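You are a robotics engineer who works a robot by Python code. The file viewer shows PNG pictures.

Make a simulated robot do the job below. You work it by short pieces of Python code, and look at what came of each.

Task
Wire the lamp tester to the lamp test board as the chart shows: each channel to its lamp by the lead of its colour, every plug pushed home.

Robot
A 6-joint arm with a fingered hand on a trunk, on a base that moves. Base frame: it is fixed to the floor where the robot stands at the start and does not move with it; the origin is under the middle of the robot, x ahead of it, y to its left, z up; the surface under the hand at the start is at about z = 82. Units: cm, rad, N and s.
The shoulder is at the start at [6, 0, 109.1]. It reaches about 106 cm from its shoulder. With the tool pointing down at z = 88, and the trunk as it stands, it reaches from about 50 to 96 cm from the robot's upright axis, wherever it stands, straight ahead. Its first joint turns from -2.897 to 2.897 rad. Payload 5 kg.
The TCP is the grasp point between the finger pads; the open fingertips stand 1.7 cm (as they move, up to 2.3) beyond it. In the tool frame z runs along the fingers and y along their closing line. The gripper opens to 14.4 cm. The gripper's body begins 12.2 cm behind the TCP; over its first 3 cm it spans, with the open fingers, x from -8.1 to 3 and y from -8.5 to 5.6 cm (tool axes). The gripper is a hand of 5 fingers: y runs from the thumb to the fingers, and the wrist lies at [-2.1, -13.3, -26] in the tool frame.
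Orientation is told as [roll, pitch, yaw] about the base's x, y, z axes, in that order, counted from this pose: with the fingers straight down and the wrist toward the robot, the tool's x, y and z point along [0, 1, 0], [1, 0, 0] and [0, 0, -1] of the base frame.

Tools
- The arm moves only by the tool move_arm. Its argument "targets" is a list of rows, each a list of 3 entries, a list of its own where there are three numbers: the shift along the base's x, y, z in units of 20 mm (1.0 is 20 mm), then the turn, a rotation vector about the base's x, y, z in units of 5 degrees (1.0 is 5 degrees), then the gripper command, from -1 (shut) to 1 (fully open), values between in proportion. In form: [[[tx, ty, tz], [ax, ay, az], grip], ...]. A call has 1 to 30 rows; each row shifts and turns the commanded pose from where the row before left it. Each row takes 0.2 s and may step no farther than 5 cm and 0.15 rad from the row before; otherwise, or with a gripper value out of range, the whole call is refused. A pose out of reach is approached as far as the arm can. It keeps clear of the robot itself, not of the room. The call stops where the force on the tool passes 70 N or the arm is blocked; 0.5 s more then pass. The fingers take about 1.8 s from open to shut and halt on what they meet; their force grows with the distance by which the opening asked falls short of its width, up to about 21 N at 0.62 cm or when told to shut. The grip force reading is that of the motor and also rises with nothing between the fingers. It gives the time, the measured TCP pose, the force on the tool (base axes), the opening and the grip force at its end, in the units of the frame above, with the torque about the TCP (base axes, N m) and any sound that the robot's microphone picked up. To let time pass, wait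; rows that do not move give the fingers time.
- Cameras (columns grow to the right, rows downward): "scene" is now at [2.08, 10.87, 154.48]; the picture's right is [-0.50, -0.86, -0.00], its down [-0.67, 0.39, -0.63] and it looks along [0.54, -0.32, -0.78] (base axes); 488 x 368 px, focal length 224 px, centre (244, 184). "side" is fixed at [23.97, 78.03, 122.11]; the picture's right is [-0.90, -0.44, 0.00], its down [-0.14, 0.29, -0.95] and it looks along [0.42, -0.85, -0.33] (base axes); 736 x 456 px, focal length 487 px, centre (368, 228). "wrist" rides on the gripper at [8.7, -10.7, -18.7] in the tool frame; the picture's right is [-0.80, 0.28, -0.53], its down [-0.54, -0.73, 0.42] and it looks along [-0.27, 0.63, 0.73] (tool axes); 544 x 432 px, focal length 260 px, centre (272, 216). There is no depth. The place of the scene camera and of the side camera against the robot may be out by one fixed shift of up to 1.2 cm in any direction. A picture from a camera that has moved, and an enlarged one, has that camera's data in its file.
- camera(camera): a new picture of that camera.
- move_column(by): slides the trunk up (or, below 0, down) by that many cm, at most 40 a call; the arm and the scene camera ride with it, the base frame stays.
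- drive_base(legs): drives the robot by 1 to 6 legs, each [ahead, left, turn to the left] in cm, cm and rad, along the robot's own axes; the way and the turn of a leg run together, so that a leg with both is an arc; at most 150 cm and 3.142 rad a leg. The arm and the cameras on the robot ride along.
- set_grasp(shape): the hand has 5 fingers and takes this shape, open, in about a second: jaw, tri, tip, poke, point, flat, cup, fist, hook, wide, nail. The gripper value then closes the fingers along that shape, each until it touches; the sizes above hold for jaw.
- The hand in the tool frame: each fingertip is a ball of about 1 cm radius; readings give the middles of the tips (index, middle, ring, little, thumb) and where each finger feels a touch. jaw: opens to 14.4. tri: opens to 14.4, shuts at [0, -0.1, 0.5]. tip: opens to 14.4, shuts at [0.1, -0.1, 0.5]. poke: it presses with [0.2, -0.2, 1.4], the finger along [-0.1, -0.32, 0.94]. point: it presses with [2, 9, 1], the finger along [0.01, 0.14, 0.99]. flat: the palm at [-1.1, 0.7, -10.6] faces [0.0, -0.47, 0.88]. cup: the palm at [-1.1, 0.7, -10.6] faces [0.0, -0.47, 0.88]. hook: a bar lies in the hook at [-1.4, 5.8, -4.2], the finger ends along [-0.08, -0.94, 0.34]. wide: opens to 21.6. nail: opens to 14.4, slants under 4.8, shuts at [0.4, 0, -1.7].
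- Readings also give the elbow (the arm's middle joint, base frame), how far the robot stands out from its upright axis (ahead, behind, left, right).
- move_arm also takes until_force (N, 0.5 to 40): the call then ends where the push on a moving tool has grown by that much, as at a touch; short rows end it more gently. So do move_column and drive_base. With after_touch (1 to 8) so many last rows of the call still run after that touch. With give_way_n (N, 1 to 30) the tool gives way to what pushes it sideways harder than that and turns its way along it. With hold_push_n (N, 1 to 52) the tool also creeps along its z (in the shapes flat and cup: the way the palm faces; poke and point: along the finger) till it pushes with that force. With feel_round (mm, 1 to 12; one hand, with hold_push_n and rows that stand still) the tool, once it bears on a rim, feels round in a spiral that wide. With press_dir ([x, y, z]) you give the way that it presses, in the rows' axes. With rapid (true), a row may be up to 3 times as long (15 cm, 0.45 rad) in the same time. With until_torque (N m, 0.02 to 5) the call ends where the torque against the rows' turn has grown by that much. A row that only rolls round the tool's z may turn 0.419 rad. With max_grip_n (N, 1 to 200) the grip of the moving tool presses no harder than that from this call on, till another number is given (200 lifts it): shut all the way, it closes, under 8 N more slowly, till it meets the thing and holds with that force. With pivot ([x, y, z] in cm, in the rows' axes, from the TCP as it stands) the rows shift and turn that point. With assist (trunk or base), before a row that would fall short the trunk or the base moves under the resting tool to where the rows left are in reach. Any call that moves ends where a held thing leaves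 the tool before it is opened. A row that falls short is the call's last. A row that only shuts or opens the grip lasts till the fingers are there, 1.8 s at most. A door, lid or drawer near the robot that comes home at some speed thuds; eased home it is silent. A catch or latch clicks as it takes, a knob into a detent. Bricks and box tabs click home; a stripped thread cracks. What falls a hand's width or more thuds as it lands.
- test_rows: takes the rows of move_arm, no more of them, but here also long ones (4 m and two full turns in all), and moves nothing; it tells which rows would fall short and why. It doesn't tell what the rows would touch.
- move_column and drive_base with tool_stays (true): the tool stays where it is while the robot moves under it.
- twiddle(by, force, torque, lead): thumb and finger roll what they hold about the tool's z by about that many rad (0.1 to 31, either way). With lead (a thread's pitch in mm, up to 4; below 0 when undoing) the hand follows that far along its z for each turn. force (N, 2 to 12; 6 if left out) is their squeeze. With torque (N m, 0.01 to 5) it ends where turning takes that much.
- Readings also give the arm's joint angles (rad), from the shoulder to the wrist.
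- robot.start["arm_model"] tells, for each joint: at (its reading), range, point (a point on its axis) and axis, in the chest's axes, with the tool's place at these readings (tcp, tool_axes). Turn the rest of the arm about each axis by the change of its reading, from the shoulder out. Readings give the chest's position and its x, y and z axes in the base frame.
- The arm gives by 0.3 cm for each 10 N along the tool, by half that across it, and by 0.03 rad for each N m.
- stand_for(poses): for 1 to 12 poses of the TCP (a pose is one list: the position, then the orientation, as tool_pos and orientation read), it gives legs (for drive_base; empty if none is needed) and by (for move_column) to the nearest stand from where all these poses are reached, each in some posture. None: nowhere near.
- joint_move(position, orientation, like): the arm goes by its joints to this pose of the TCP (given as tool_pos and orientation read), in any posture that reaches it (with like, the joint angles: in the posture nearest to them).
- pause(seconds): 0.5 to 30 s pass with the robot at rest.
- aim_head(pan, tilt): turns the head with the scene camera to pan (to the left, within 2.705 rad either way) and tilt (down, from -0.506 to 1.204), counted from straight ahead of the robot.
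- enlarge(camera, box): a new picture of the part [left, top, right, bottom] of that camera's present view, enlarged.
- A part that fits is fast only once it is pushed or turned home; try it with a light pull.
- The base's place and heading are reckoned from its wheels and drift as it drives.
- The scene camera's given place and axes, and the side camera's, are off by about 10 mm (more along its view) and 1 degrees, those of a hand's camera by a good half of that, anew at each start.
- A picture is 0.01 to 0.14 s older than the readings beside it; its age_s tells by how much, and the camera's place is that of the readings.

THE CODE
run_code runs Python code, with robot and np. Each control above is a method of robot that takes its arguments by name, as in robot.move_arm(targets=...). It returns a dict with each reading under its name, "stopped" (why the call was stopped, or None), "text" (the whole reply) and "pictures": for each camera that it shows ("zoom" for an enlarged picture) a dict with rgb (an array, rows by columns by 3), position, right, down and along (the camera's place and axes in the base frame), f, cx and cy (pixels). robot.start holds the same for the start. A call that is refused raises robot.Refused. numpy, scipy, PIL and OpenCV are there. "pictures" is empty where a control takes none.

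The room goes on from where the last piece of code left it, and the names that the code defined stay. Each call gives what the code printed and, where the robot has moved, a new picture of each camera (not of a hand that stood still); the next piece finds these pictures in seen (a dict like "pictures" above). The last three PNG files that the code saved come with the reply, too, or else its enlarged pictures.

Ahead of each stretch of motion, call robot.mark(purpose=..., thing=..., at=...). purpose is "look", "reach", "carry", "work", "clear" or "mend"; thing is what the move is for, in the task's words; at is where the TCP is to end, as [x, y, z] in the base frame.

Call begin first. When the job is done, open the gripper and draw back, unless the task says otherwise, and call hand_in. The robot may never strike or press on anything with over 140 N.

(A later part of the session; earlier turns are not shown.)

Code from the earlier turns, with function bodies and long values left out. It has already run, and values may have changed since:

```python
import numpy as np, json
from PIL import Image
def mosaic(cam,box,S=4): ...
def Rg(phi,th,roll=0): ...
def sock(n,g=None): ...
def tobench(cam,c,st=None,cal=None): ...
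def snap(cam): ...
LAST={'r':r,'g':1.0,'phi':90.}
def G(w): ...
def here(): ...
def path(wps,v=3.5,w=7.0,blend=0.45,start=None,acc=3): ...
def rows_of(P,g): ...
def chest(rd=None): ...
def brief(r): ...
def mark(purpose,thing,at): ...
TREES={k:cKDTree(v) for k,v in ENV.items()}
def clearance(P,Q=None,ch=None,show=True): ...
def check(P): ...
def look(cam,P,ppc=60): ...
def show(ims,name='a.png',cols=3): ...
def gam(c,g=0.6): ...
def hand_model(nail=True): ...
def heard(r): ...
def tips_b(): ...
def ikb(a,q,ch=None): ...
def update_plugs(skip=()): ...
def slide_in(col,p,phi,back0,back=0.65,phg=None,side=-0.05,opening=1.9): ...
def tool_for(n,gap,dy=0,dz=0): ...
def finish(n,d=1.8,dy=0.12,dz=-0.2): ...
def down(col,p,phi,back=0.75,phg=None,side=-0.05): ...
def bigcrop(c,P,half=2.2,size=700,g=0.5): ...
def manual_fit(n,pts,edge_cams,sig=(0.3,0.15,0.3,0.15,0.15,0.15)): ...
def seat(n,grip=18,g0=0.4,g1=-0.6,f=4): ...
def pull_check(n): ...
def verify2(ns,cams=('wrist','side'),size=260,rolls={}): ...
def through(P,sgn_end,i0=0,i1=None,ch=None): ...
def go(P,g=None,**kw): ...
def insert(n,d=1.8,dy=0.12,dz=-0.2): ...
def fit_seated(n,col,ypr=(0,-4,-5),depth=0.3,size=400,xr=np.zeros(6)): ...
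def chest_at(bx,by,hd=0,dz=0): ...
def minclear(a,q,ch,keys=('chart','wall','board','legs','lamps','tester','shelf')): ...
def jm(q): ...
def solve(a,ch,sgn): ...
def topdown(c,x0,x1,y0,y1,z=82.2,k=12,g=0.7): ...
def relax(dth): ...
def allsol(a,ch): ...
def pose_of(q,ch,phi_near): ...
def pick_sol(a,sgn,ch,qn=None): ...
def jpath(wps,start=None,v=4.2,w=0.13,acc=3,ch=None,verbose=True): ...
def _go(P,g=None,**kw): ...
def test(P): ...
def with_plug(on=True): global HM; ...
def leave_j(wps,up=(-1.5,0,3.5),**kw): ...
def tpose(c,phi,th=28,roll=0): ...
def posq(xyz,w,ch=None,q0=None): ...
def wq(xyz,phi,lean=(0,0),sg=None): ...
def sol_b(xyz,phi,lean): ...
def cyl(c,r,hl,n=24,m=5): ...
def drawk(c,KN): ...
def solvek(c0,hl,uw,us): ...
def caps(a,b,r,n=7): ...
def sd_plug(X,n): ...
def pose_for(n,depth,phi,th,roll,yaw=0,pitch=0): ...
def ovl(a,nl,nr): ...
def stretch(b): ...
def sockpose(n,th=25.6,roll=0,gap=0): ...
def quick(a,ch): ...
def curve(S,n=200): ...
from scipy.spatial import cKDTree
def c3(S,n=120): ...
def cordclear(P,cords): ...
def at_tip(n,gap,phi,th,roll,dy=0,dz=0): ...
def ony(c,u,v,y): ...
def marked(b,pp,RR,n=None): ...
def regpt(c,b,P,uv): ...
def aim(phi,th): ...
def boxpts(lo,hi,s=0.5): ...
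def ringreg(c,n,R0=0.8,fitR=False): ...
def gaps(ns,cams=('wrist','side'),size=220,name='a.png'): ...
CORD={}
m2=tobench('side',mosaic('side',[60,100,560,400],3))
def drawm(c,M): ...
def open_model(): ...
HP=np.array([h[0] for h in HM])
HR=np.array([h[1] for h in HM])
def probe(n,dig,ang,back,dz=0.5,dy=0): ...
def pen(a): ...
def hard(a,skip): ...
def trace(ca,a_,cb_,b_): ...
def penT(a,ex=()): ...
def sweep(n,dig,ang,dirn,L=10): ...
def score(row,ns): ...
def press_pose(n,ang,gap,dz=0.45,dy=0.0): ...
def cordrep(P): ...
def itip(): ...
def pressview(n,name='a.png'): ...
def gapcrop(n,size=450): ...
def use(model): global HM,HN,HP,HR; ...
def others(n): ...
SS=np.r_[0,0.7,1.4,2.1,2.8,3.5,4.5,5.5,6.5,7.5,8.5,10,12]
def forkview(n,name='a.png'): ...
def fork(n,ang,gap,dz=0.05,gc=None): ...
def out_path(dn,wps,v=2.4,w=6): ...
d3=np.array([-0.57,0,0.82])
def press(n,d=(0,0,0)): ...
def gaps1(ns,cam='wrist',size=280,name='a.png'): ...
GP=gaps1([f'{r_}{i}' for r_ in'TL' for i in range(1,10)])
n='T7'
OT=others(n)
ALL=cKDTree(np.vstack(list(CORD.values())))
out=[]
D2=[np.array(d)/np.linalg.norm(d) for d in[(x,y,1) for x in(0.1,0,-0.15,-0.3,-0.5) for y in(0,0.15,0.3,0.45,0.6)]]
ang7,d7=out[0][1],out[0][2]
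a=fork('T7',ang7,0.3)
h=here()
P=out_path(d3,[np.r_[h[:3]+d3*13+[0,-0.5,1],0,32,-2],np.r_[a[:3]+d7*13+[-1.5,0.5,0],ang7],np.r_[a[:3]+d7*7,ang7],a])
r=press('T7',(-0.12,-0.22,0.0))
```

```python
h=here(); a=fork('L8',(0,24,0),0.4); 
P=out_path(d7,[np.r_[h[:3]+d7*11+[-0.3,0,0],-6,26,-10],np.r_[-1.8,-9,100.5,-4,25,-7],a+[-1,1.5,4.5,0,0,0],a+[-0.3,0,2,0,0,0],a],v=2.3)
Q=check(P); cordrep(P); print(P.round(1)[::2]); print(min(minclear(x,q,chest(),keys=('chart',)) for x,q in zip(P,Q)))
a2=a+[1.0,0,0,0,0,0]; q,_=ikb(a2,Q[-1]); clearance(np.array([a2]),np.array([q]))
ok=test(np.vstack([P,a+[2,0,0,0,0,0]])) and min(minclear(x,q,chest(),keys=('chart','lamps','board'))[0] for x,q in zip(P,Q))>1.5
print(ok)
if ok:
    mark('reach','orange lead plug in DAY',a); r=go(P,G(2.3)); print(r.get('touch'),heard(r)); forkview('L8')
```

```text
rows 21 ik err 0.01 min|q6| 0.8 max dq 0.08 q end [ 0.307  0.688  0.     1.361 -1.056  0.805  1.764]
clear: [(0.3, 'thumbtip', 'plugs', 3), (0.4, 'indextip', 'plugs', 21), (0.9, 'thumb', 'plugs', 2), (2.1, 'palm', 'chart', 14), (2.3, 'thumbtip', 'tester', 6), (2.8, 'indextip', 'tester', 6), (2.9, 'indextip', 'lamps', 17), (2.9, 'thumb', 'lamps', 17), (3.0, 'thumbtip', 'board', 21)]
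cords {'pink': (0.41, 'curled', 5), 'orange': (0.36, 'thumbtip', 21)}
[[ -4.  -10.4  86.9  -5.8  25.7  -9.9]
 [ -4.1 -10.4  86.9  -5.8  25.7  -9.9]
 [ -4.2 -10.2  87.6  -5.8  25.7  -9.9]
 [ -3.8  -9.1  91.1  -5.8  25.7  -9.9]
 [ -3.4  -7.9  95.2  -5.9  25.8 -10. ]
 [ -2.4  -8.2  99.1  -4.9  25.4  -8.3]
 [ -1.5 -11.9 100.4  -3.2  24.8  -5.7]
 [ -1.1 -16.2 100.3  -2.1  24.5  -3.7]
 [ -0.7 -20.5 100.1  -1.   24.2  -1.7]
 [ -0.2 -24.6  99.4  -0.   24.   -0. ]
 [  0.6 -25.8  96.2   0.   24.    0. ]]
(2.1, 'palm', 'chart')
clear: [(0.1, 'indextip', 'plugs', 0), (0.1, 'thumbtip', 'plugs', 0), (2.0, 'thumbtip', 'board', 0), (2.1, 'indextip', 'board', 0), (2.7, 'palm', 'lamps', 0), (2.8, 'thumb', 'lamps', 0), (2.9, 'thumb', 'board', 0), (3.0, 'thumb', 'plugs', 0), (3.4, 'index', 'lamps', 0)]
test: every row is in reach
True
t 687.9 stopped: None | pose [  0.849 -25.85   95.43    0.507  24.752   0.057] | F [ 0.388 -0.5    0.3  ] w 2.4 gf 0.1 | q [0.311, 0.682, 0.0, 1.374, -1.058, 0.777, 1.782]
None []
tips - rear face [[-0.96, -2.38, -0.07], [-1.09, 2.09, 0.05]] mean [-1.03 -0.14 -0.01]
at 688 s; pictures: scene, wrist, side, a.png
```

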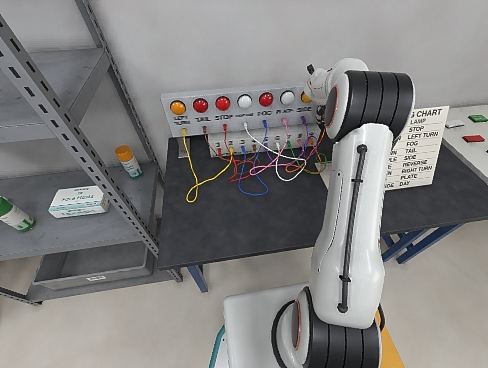

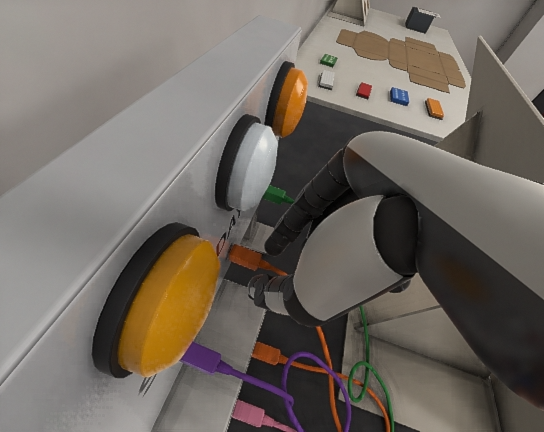

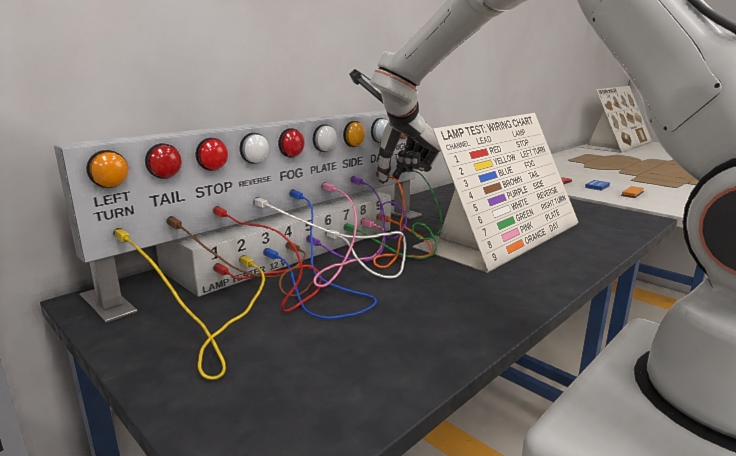

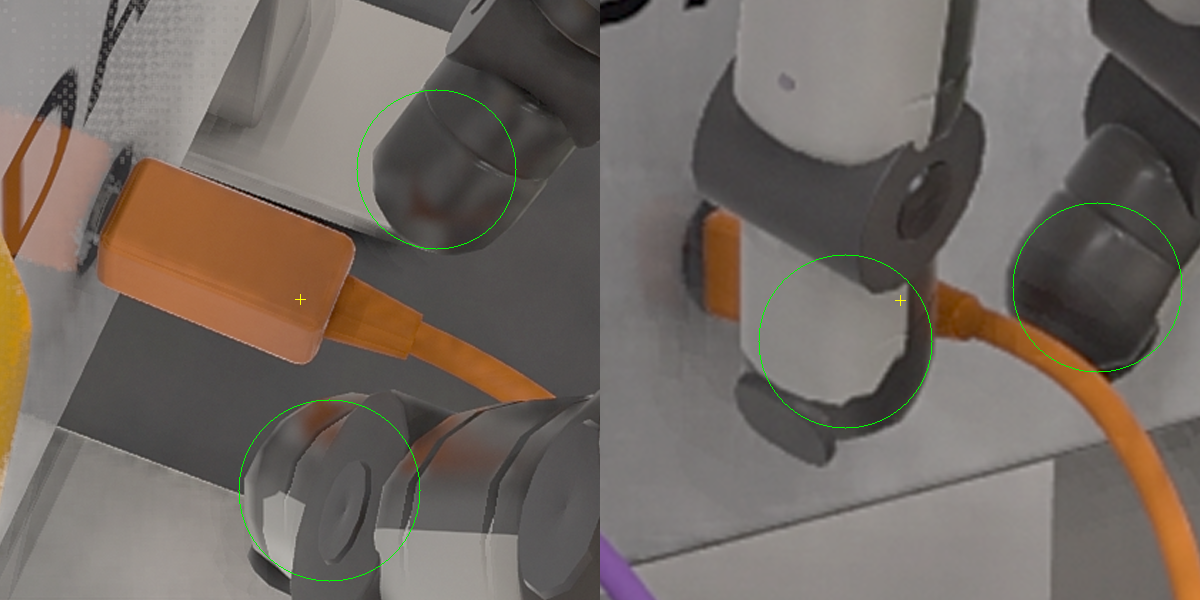

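```python
r=press('L8'); GP.update(gaps1(['L8','L7','L9','T9'],name='c.png'))
```

```text
t 689.2 stopped: None | pose [  0.805 -25.876  95.41    0.449  24.809   0.057] | F [-1.724  0.984 -0.5  ] w 0.16 gf 8.1 | q [0.311, 0.682, 0.0, 1.374, -1.059, 0.778, 1.782]
[[0.34, 0.41, 0.72], None, None, None, [0.06, -0.33, 0.56]] []
t 690.9 stopped: stopped in row 6: the force on the tool changed by as much as was asked; the commanded pose now lies on the row's line, as far along as the tool got | pose [  0.884 -26.039  95.49   -0.296  24.293   0.344] | F [-4.633 -0.993  1.7  ] w 0.0 gf 15.8 | q [0.307, 0.696, 0.0, 1.349, -1.052, 0.806, 1.765]
[0.23, 0.96, 0.74] [-0.1, -1.12, 0.41] [[0.39, 0.4, 0.75], None, None, None, [0.05, -0.37, 0.6]] []
tips - rear face [[-0.71, -1.36, -0.1], [-1.14, 0.72, 0.07]] mean [-0.92 -0.32 -0.01]
L8 no ring
L7 no ring
L9 no ring
T9 no ring
Traceback (most recent call last):
  File "code304", line 1, in <module>
    r=press('L8'); GP.update(gaps1(['L8','L7','L9','T9'],name='c.png'))
                             ~~~~~^^^^^^^^^^^^^^^^^^^^^^^^^^^^^^^^^^^^
  File "code299", line 21, in gaps1
    show(ims,name,cols=6); return out
    ~~~~^^^^^^^^^^^^^^^^^
  File "code21", line 124, in show
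    Image.fromarray(np.vstack([np.hstack(ims[i:i+cols]) for i in range(0,len(ims),cols)])).save(name)
                    ~~~~~~~~~^^^^^^^^^^^^^^^^^^^^^^^^^^^^^^^^^^^^^^^^^^^^^^^^^^^^^^^^^^^^
ValueError: need at least one array to concatenate
at 691 s; pictures: scene, wrist, side, a.png, b.png
```

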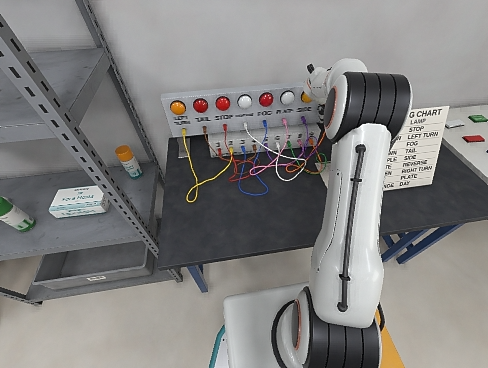

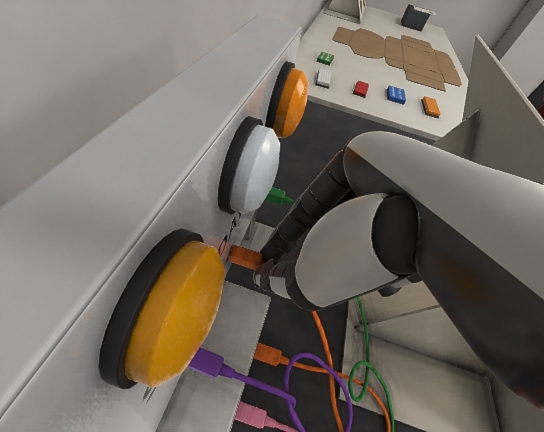

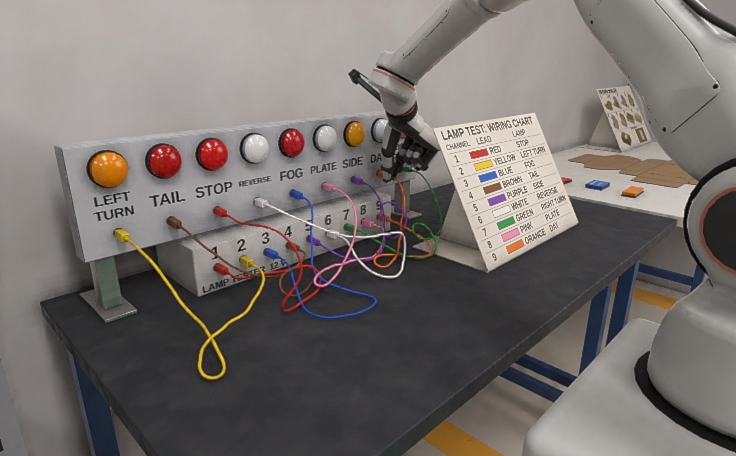

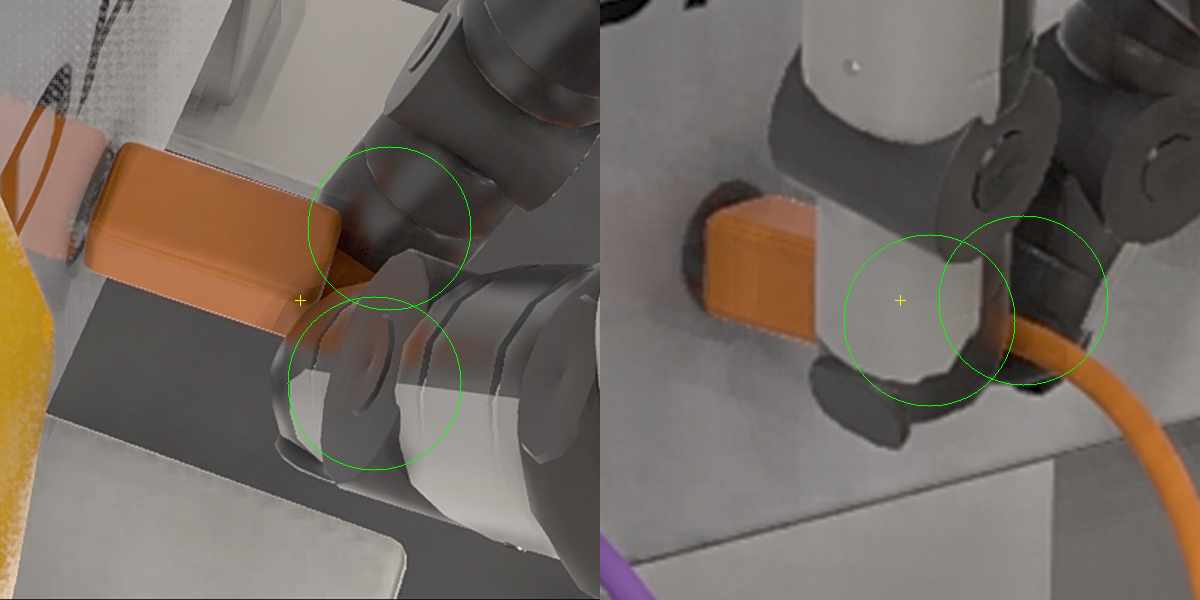

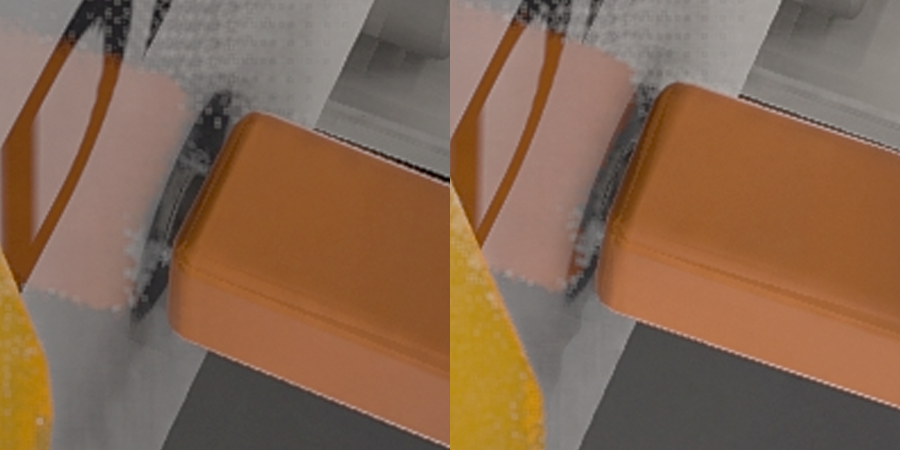

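```python
h=here(); end=np.r_[-19,20,109,8,26,0]
pre=np.array([h,h,h+[-0.1,0,0,0,0,0],h+[-0.3,0,0.05,0,0,0]])
P=np.vstack([pre[:-1],path([h+[-0.9,0.3,4.5,0,0,0],np.r_[-1.8,-9,102,0,24,0],end],start=pre[-1],v=3.2,w=6,blend=0.4)])
Q=check(P); cordrep(P); print(P.round(1)[::2])
k=int(np.argmax(P[:,1]>-2)); gs=[G(2.3) if i<k else 1.0 for i in range(len(P)-1)]
use(open_model()); clearance(P[k:],Q[k:]); cordrep(P[k:]); use(hand_model(False))
mc=min(minclear(x,q,chest(),keys=('chart','lamps','board','shelf')) for x,q in zip(P,Q)); print(mc)
if test(P) and mc[0]>1.5:
    mark('clear','orange lead plug',end); r=robot.move_arm(targets=[[a_,b_,g_] for (a_,b_,_),g_ in zip(rows_of(P,-1),gs)]); LAST['r']=r; LAST['g']=1.0; brief(r); print(heard(r))
    r=robot.pause(seconds=1.5); LAST['r']=r; brief(r); print(heard(r))
    cd=tobench('side',mosaic('side',[60,100,600,400],3)); Image.fromarray(gam(cd,0.8)['rgb']).save('b.png')
    GP=gaps1([f'{r_}{i}' for r_ in'TL' for i in range(1,10)])
```

```text
rows 23 ik err 0.0 min|q6| 0.8 max dq 0.06 q end [-0.567  0.079  0.     1.895 -1.247  1.449  2.063]
clear: [(0.2, 'thumbtip', 'plugs', 2), (0.6, 'indextip', 'plugs', 1), (2.2, 'palm', 'chart', 8), (2.7, 'thumb', 'lamps', 7), (2.8, 'indextip', 'lamps', 6), (2.8, 'thumbtip', 'board', 1), (2.8, 'thumbtip', 'lamps', 7), (2.9, 'indextip', 'board', 1), (3.0, 'index', 'lamps', 7)]
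cords {'orange': (0.13, 'thumbtip', 3)}
[[  0.9 -26.   95.5  -0.3  24.3   0.3]
 [  0.8 -26.   95.5  -0.3  24.3   0.3]
 [  0.4 -26.   96.5  -0.3  24.3   0.3]
 [ -0.2 -23.6 100.2  -0.3  24.3   0.3]
 [ -0.9 -17.6 101.   -0.2  24.2   0.2]
 [ -1.8 -11.6 101.8   0.1  24.1   0.1]
 [ -3.8  -5.9 102.8   1.   24.2   0. ]
 [ -6.8  -0.6 104.    2.3  24.6   0. ]
 [ -9.8   4.5 105.3   3.7  24.9   0. ]
 [-12.9   9.7 106.5   5.2  25.3   0. ]
 [-15.9  14.8 107.8   6.6  25.6   0. ]
 [-18.5  19.1 108.8   7.8  25.9   0. ]]
clear: []
cords {}
(2.2, 'palm', 'chart')
test: every row is in reach
t 697.6 stopped: None | pose [-18.953  20.199 108.88    8.7    26.299  -0.573] | F [ 0.604 -0.212 -0.4  ] w 13.92 gf 0.1 | q [-0.572, 0.084, 0.0, 1.897, -1.258, 1.442, 2.068]
[]
t 699.1 stopped: None | pose [-18.966  20.205 108.88    8.7    26.299  -0.573] | F [ 0.066 -0.189  0.1  ] w 13.92 gf 0.1 | q [-0.572, 0.084, 0.0, 1.897, -1.258, 1.442, 2.068]
[]
T1 gap 0.07 side [-0.   -0.01] ypr [ 2. -2. -3.] graze 0.43 inl 71
T2 gap 0.07 side [-0.01 -0.01] ypr [-2. -3.  6.] graze 0.42 inl 72
T3 gap 0.12 side [-0.03 -0.01] ypr [ 3. -3. -5.] graze 0.4 inl 67
T4 gap 0.13 side [ 0.01 -0.01] ypr [-1. -2. 30.] graze 0.38 inl 68
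T5 gap 0.11 side [ 0.02 -0.05] ypr [-0. -6. 26.] graze 0.37 inl 54
T6 gap 0.06 side [-0.   -0.01] ypr [ 1. -2. 13.] graze 0.35 inl 70
T7 gap 0.11 side [-0.04 -0.02] ypr [  5.  -3. -15.] graze 0.33 inl 66
T8 gap 0.13 side [-0.02 -0.03] ypr [ 6. -3. -0.] graze 0.31 inl 54
T9 gap 0.15 side [-0.02  0.01] ypr [ 1. -2.  9.] graze 0.3 inl 60
L1 gap 0.17 side [-0.01 -0.01] ypr [ 0. -2.  7.] graze 0.6 inl 74
L2 gap 0.27 side [-0.1   0.04] ypr [ -1.   3. -12.] graze 0.6 inl 61
L3 gap 0.11 side [ 0.04 -0.01] ypr [-2.  0. -1.] graze 0.57 inl 67
L4 gap 0.08 side [ 0.02 -0.02] ypr [-0. -0. -2.] graze 0.53 inl 67
L5 gap 0.11 side [ 0.03 -0.05] ypr [-0. -4. -8.] graze 0.49 inl 67
L6 gap -0.01 side [-0.03 -0.02] ypr [ 3. -5.  7.] graze 0.44 inl 69
L7 gap 0.12 side [ 0.02 -0.03] ypr [-2. -3.  9.] graze 0.4 inl 69
L8 gap 0.13 side [-0.02 -0.03] ypr [ 4. -3.  4.] graze 0.36 inl 69
L9 gap 0.1 side [ 0.01 -0.01] ypr [-1. -0.  8.] graze 0.33 inl 67
at 699 s; pictures: scene, wrist, side, b.png, a.png
```

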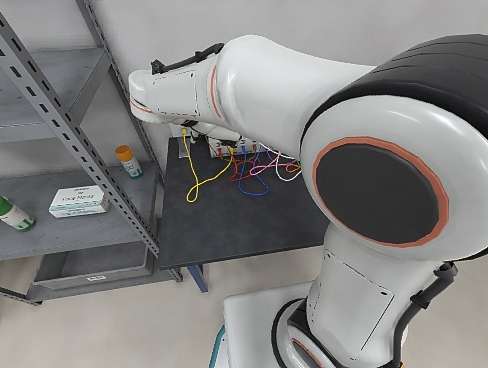

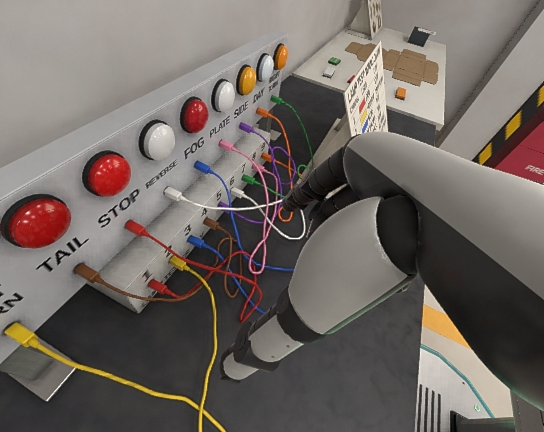

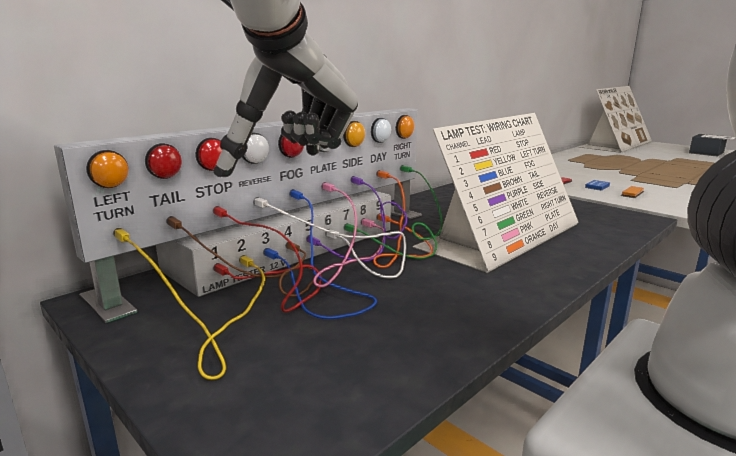

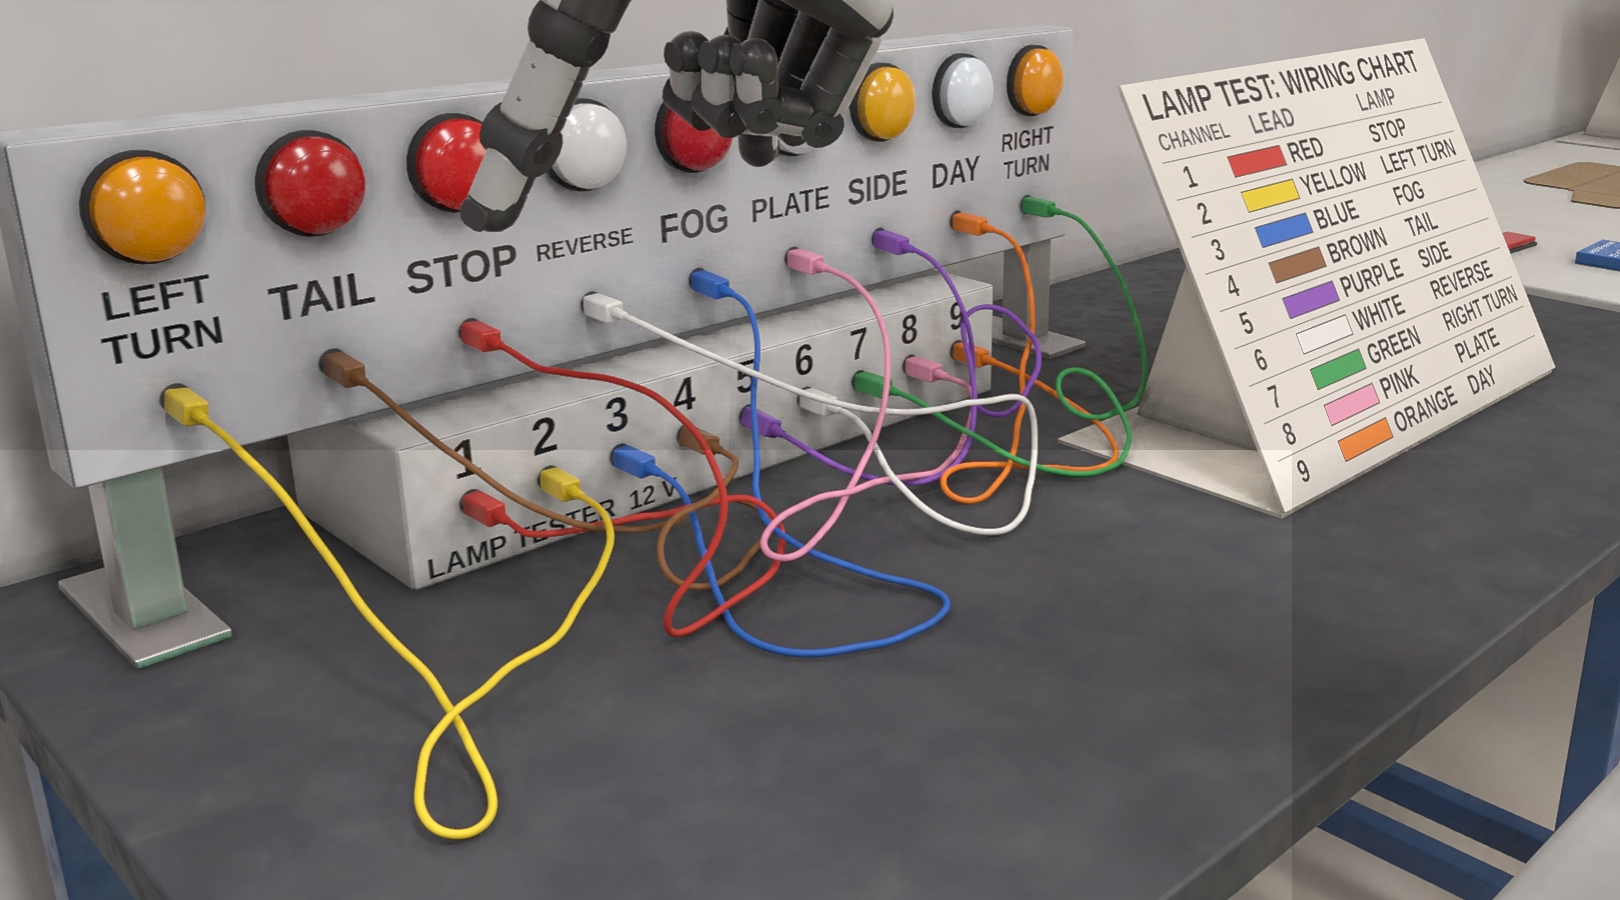

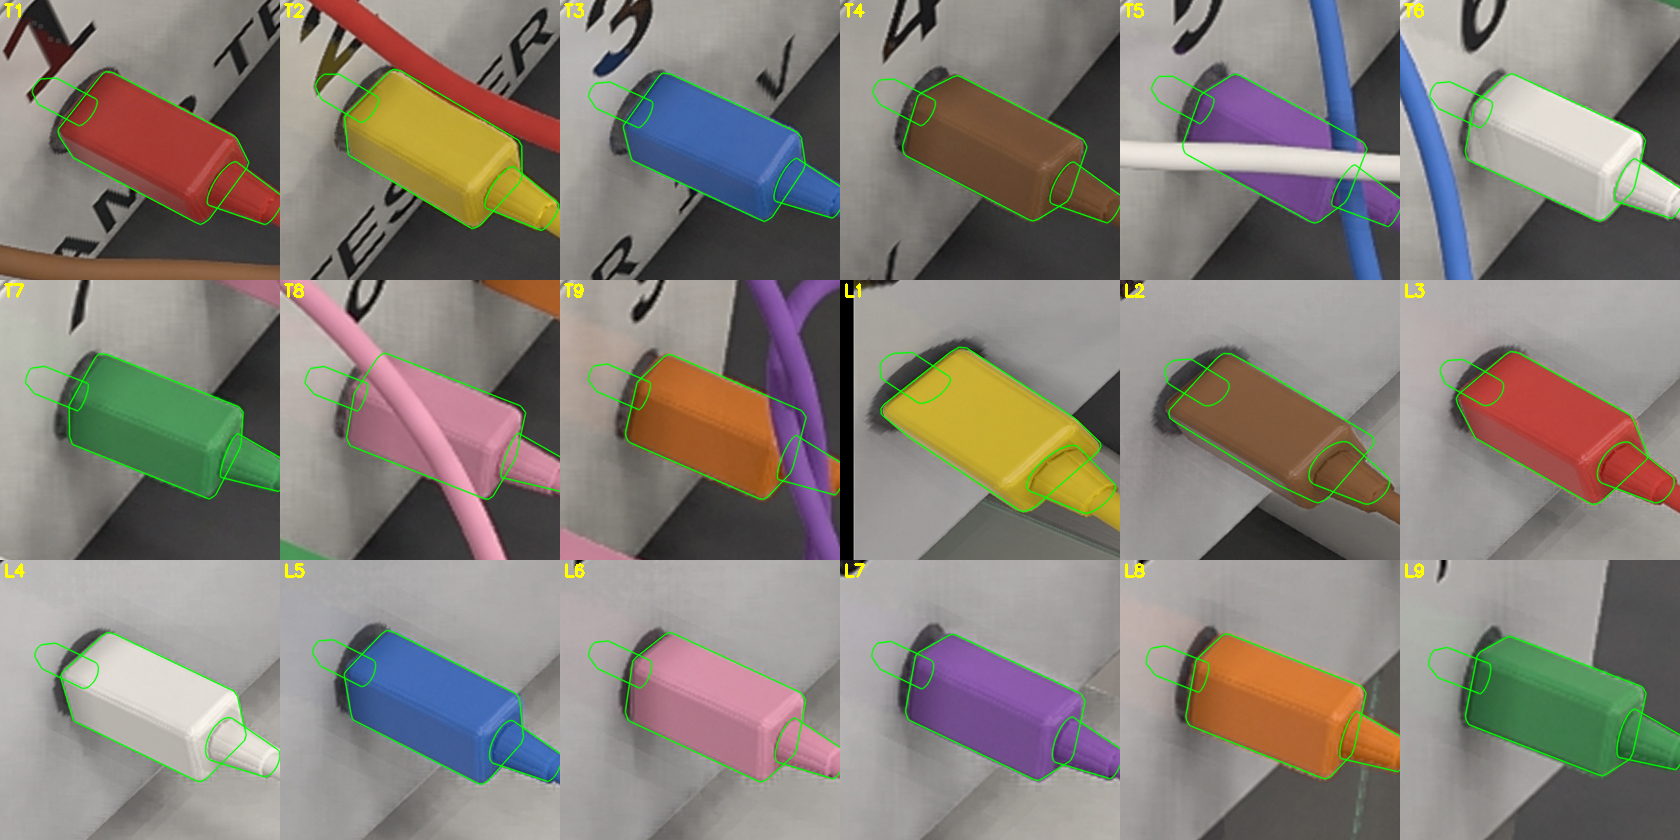

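```python
_=gaps(['L1','L2','L3','L4'],size=360)
ims=[]
for c in(m2,cd):
    for n in('L1','L2'): ims.append(bigcrop(c,sock(n)-[1.0,0,0],2.2,400,0.7)['rgb'])
for n in('L1','L2','L3','L4'): ims.append(stretch(bigcrop(look('wrist',sock(n)-[0.5,0,0],100),sock(n)-[0.6,0,0],1.6,400,0.6))['rgb'])
show(ims,'b.png',cols=4)
```

```text
L1 yellow front [-0.13  0.   -0.03] ypr [ 0. -3.  8.] [('wrist', [-0.12, 0.0], 43), ('side', [-0.0, -0.02], 31)]
L2 brown front [-0.1  -0.02 -0.04] ypr [-1. -2. -1.] [('wrist', [-0.11, 0.02], 33), ('side', [-0.05, -0.01], 33)]
L3 red front [-0.1   0.03 -0.01] ypr [-2.  1.  0.] [('wrist', [-0.04, -0.01], 35), ('side', [0.0, -0.02], 33)]
L4 white front [-0.08  0.02 -0.02] ypr [-1.  0. -1.] [('wrist', [-0.0, -0.02], 35), ('side', [-0.01, -0.02], 33)]
at 699 s; pictures: a.png, b.png
```

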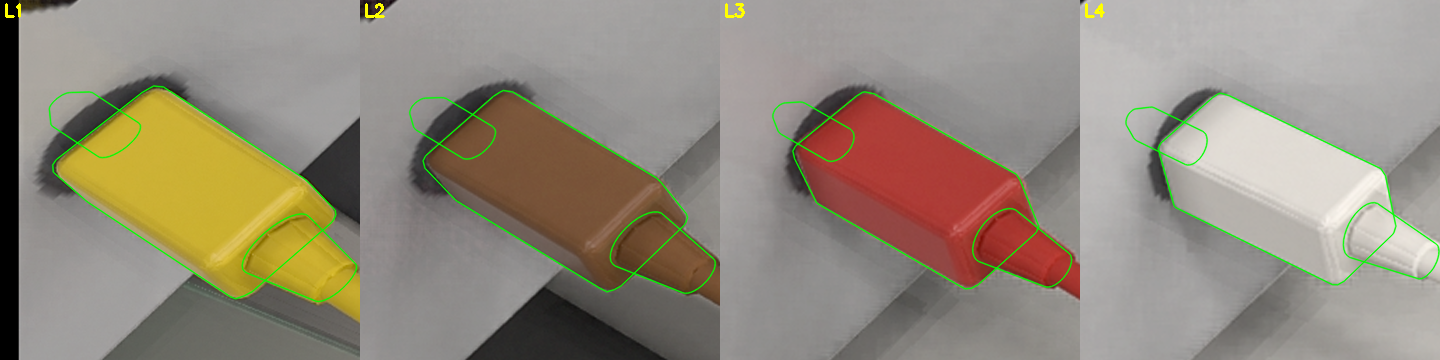

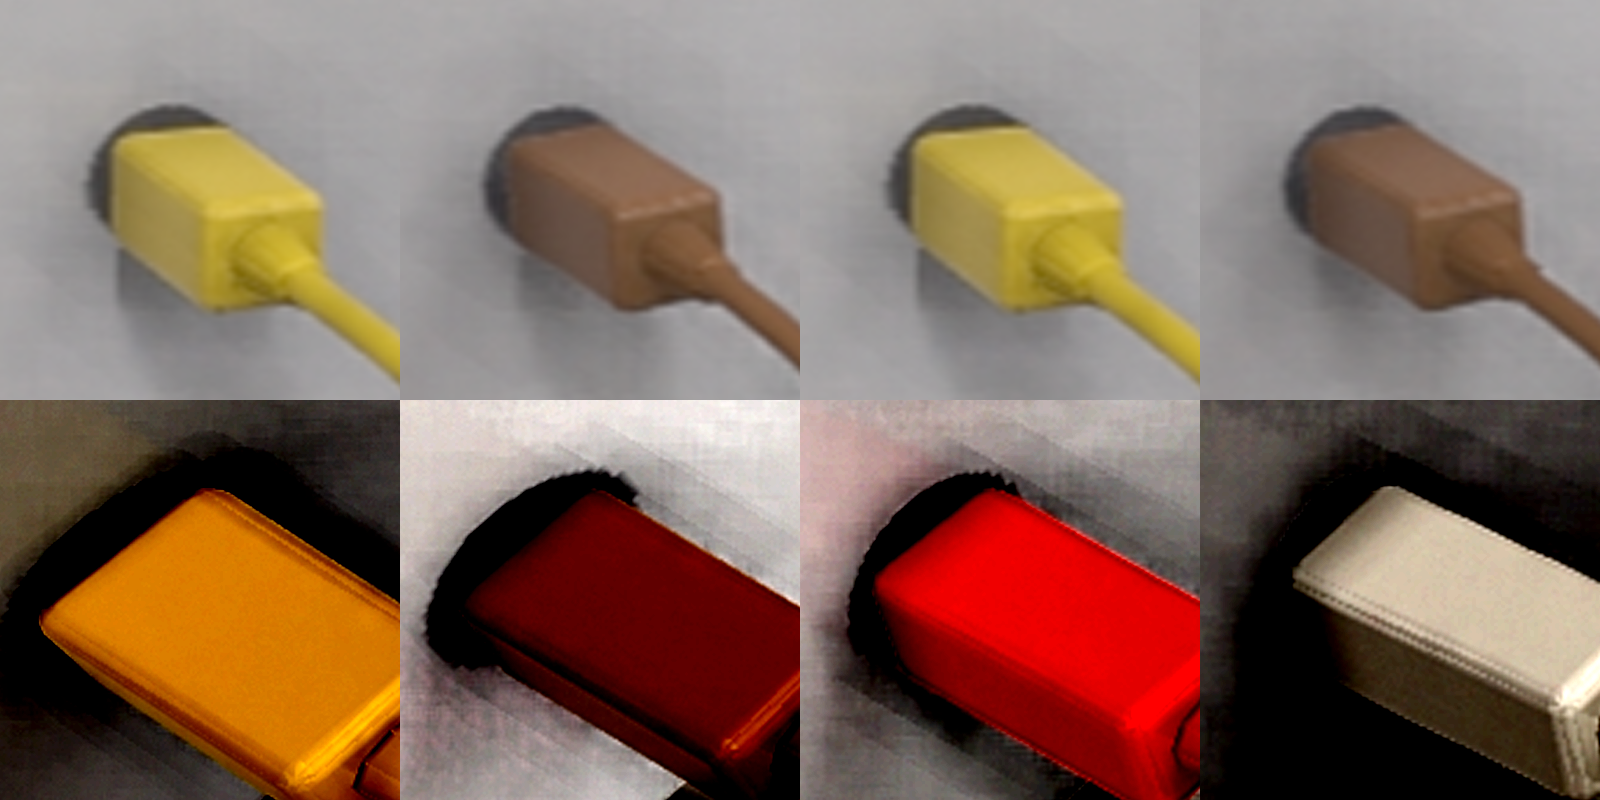

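Request:
hand_in()

```text
Handed in.
```

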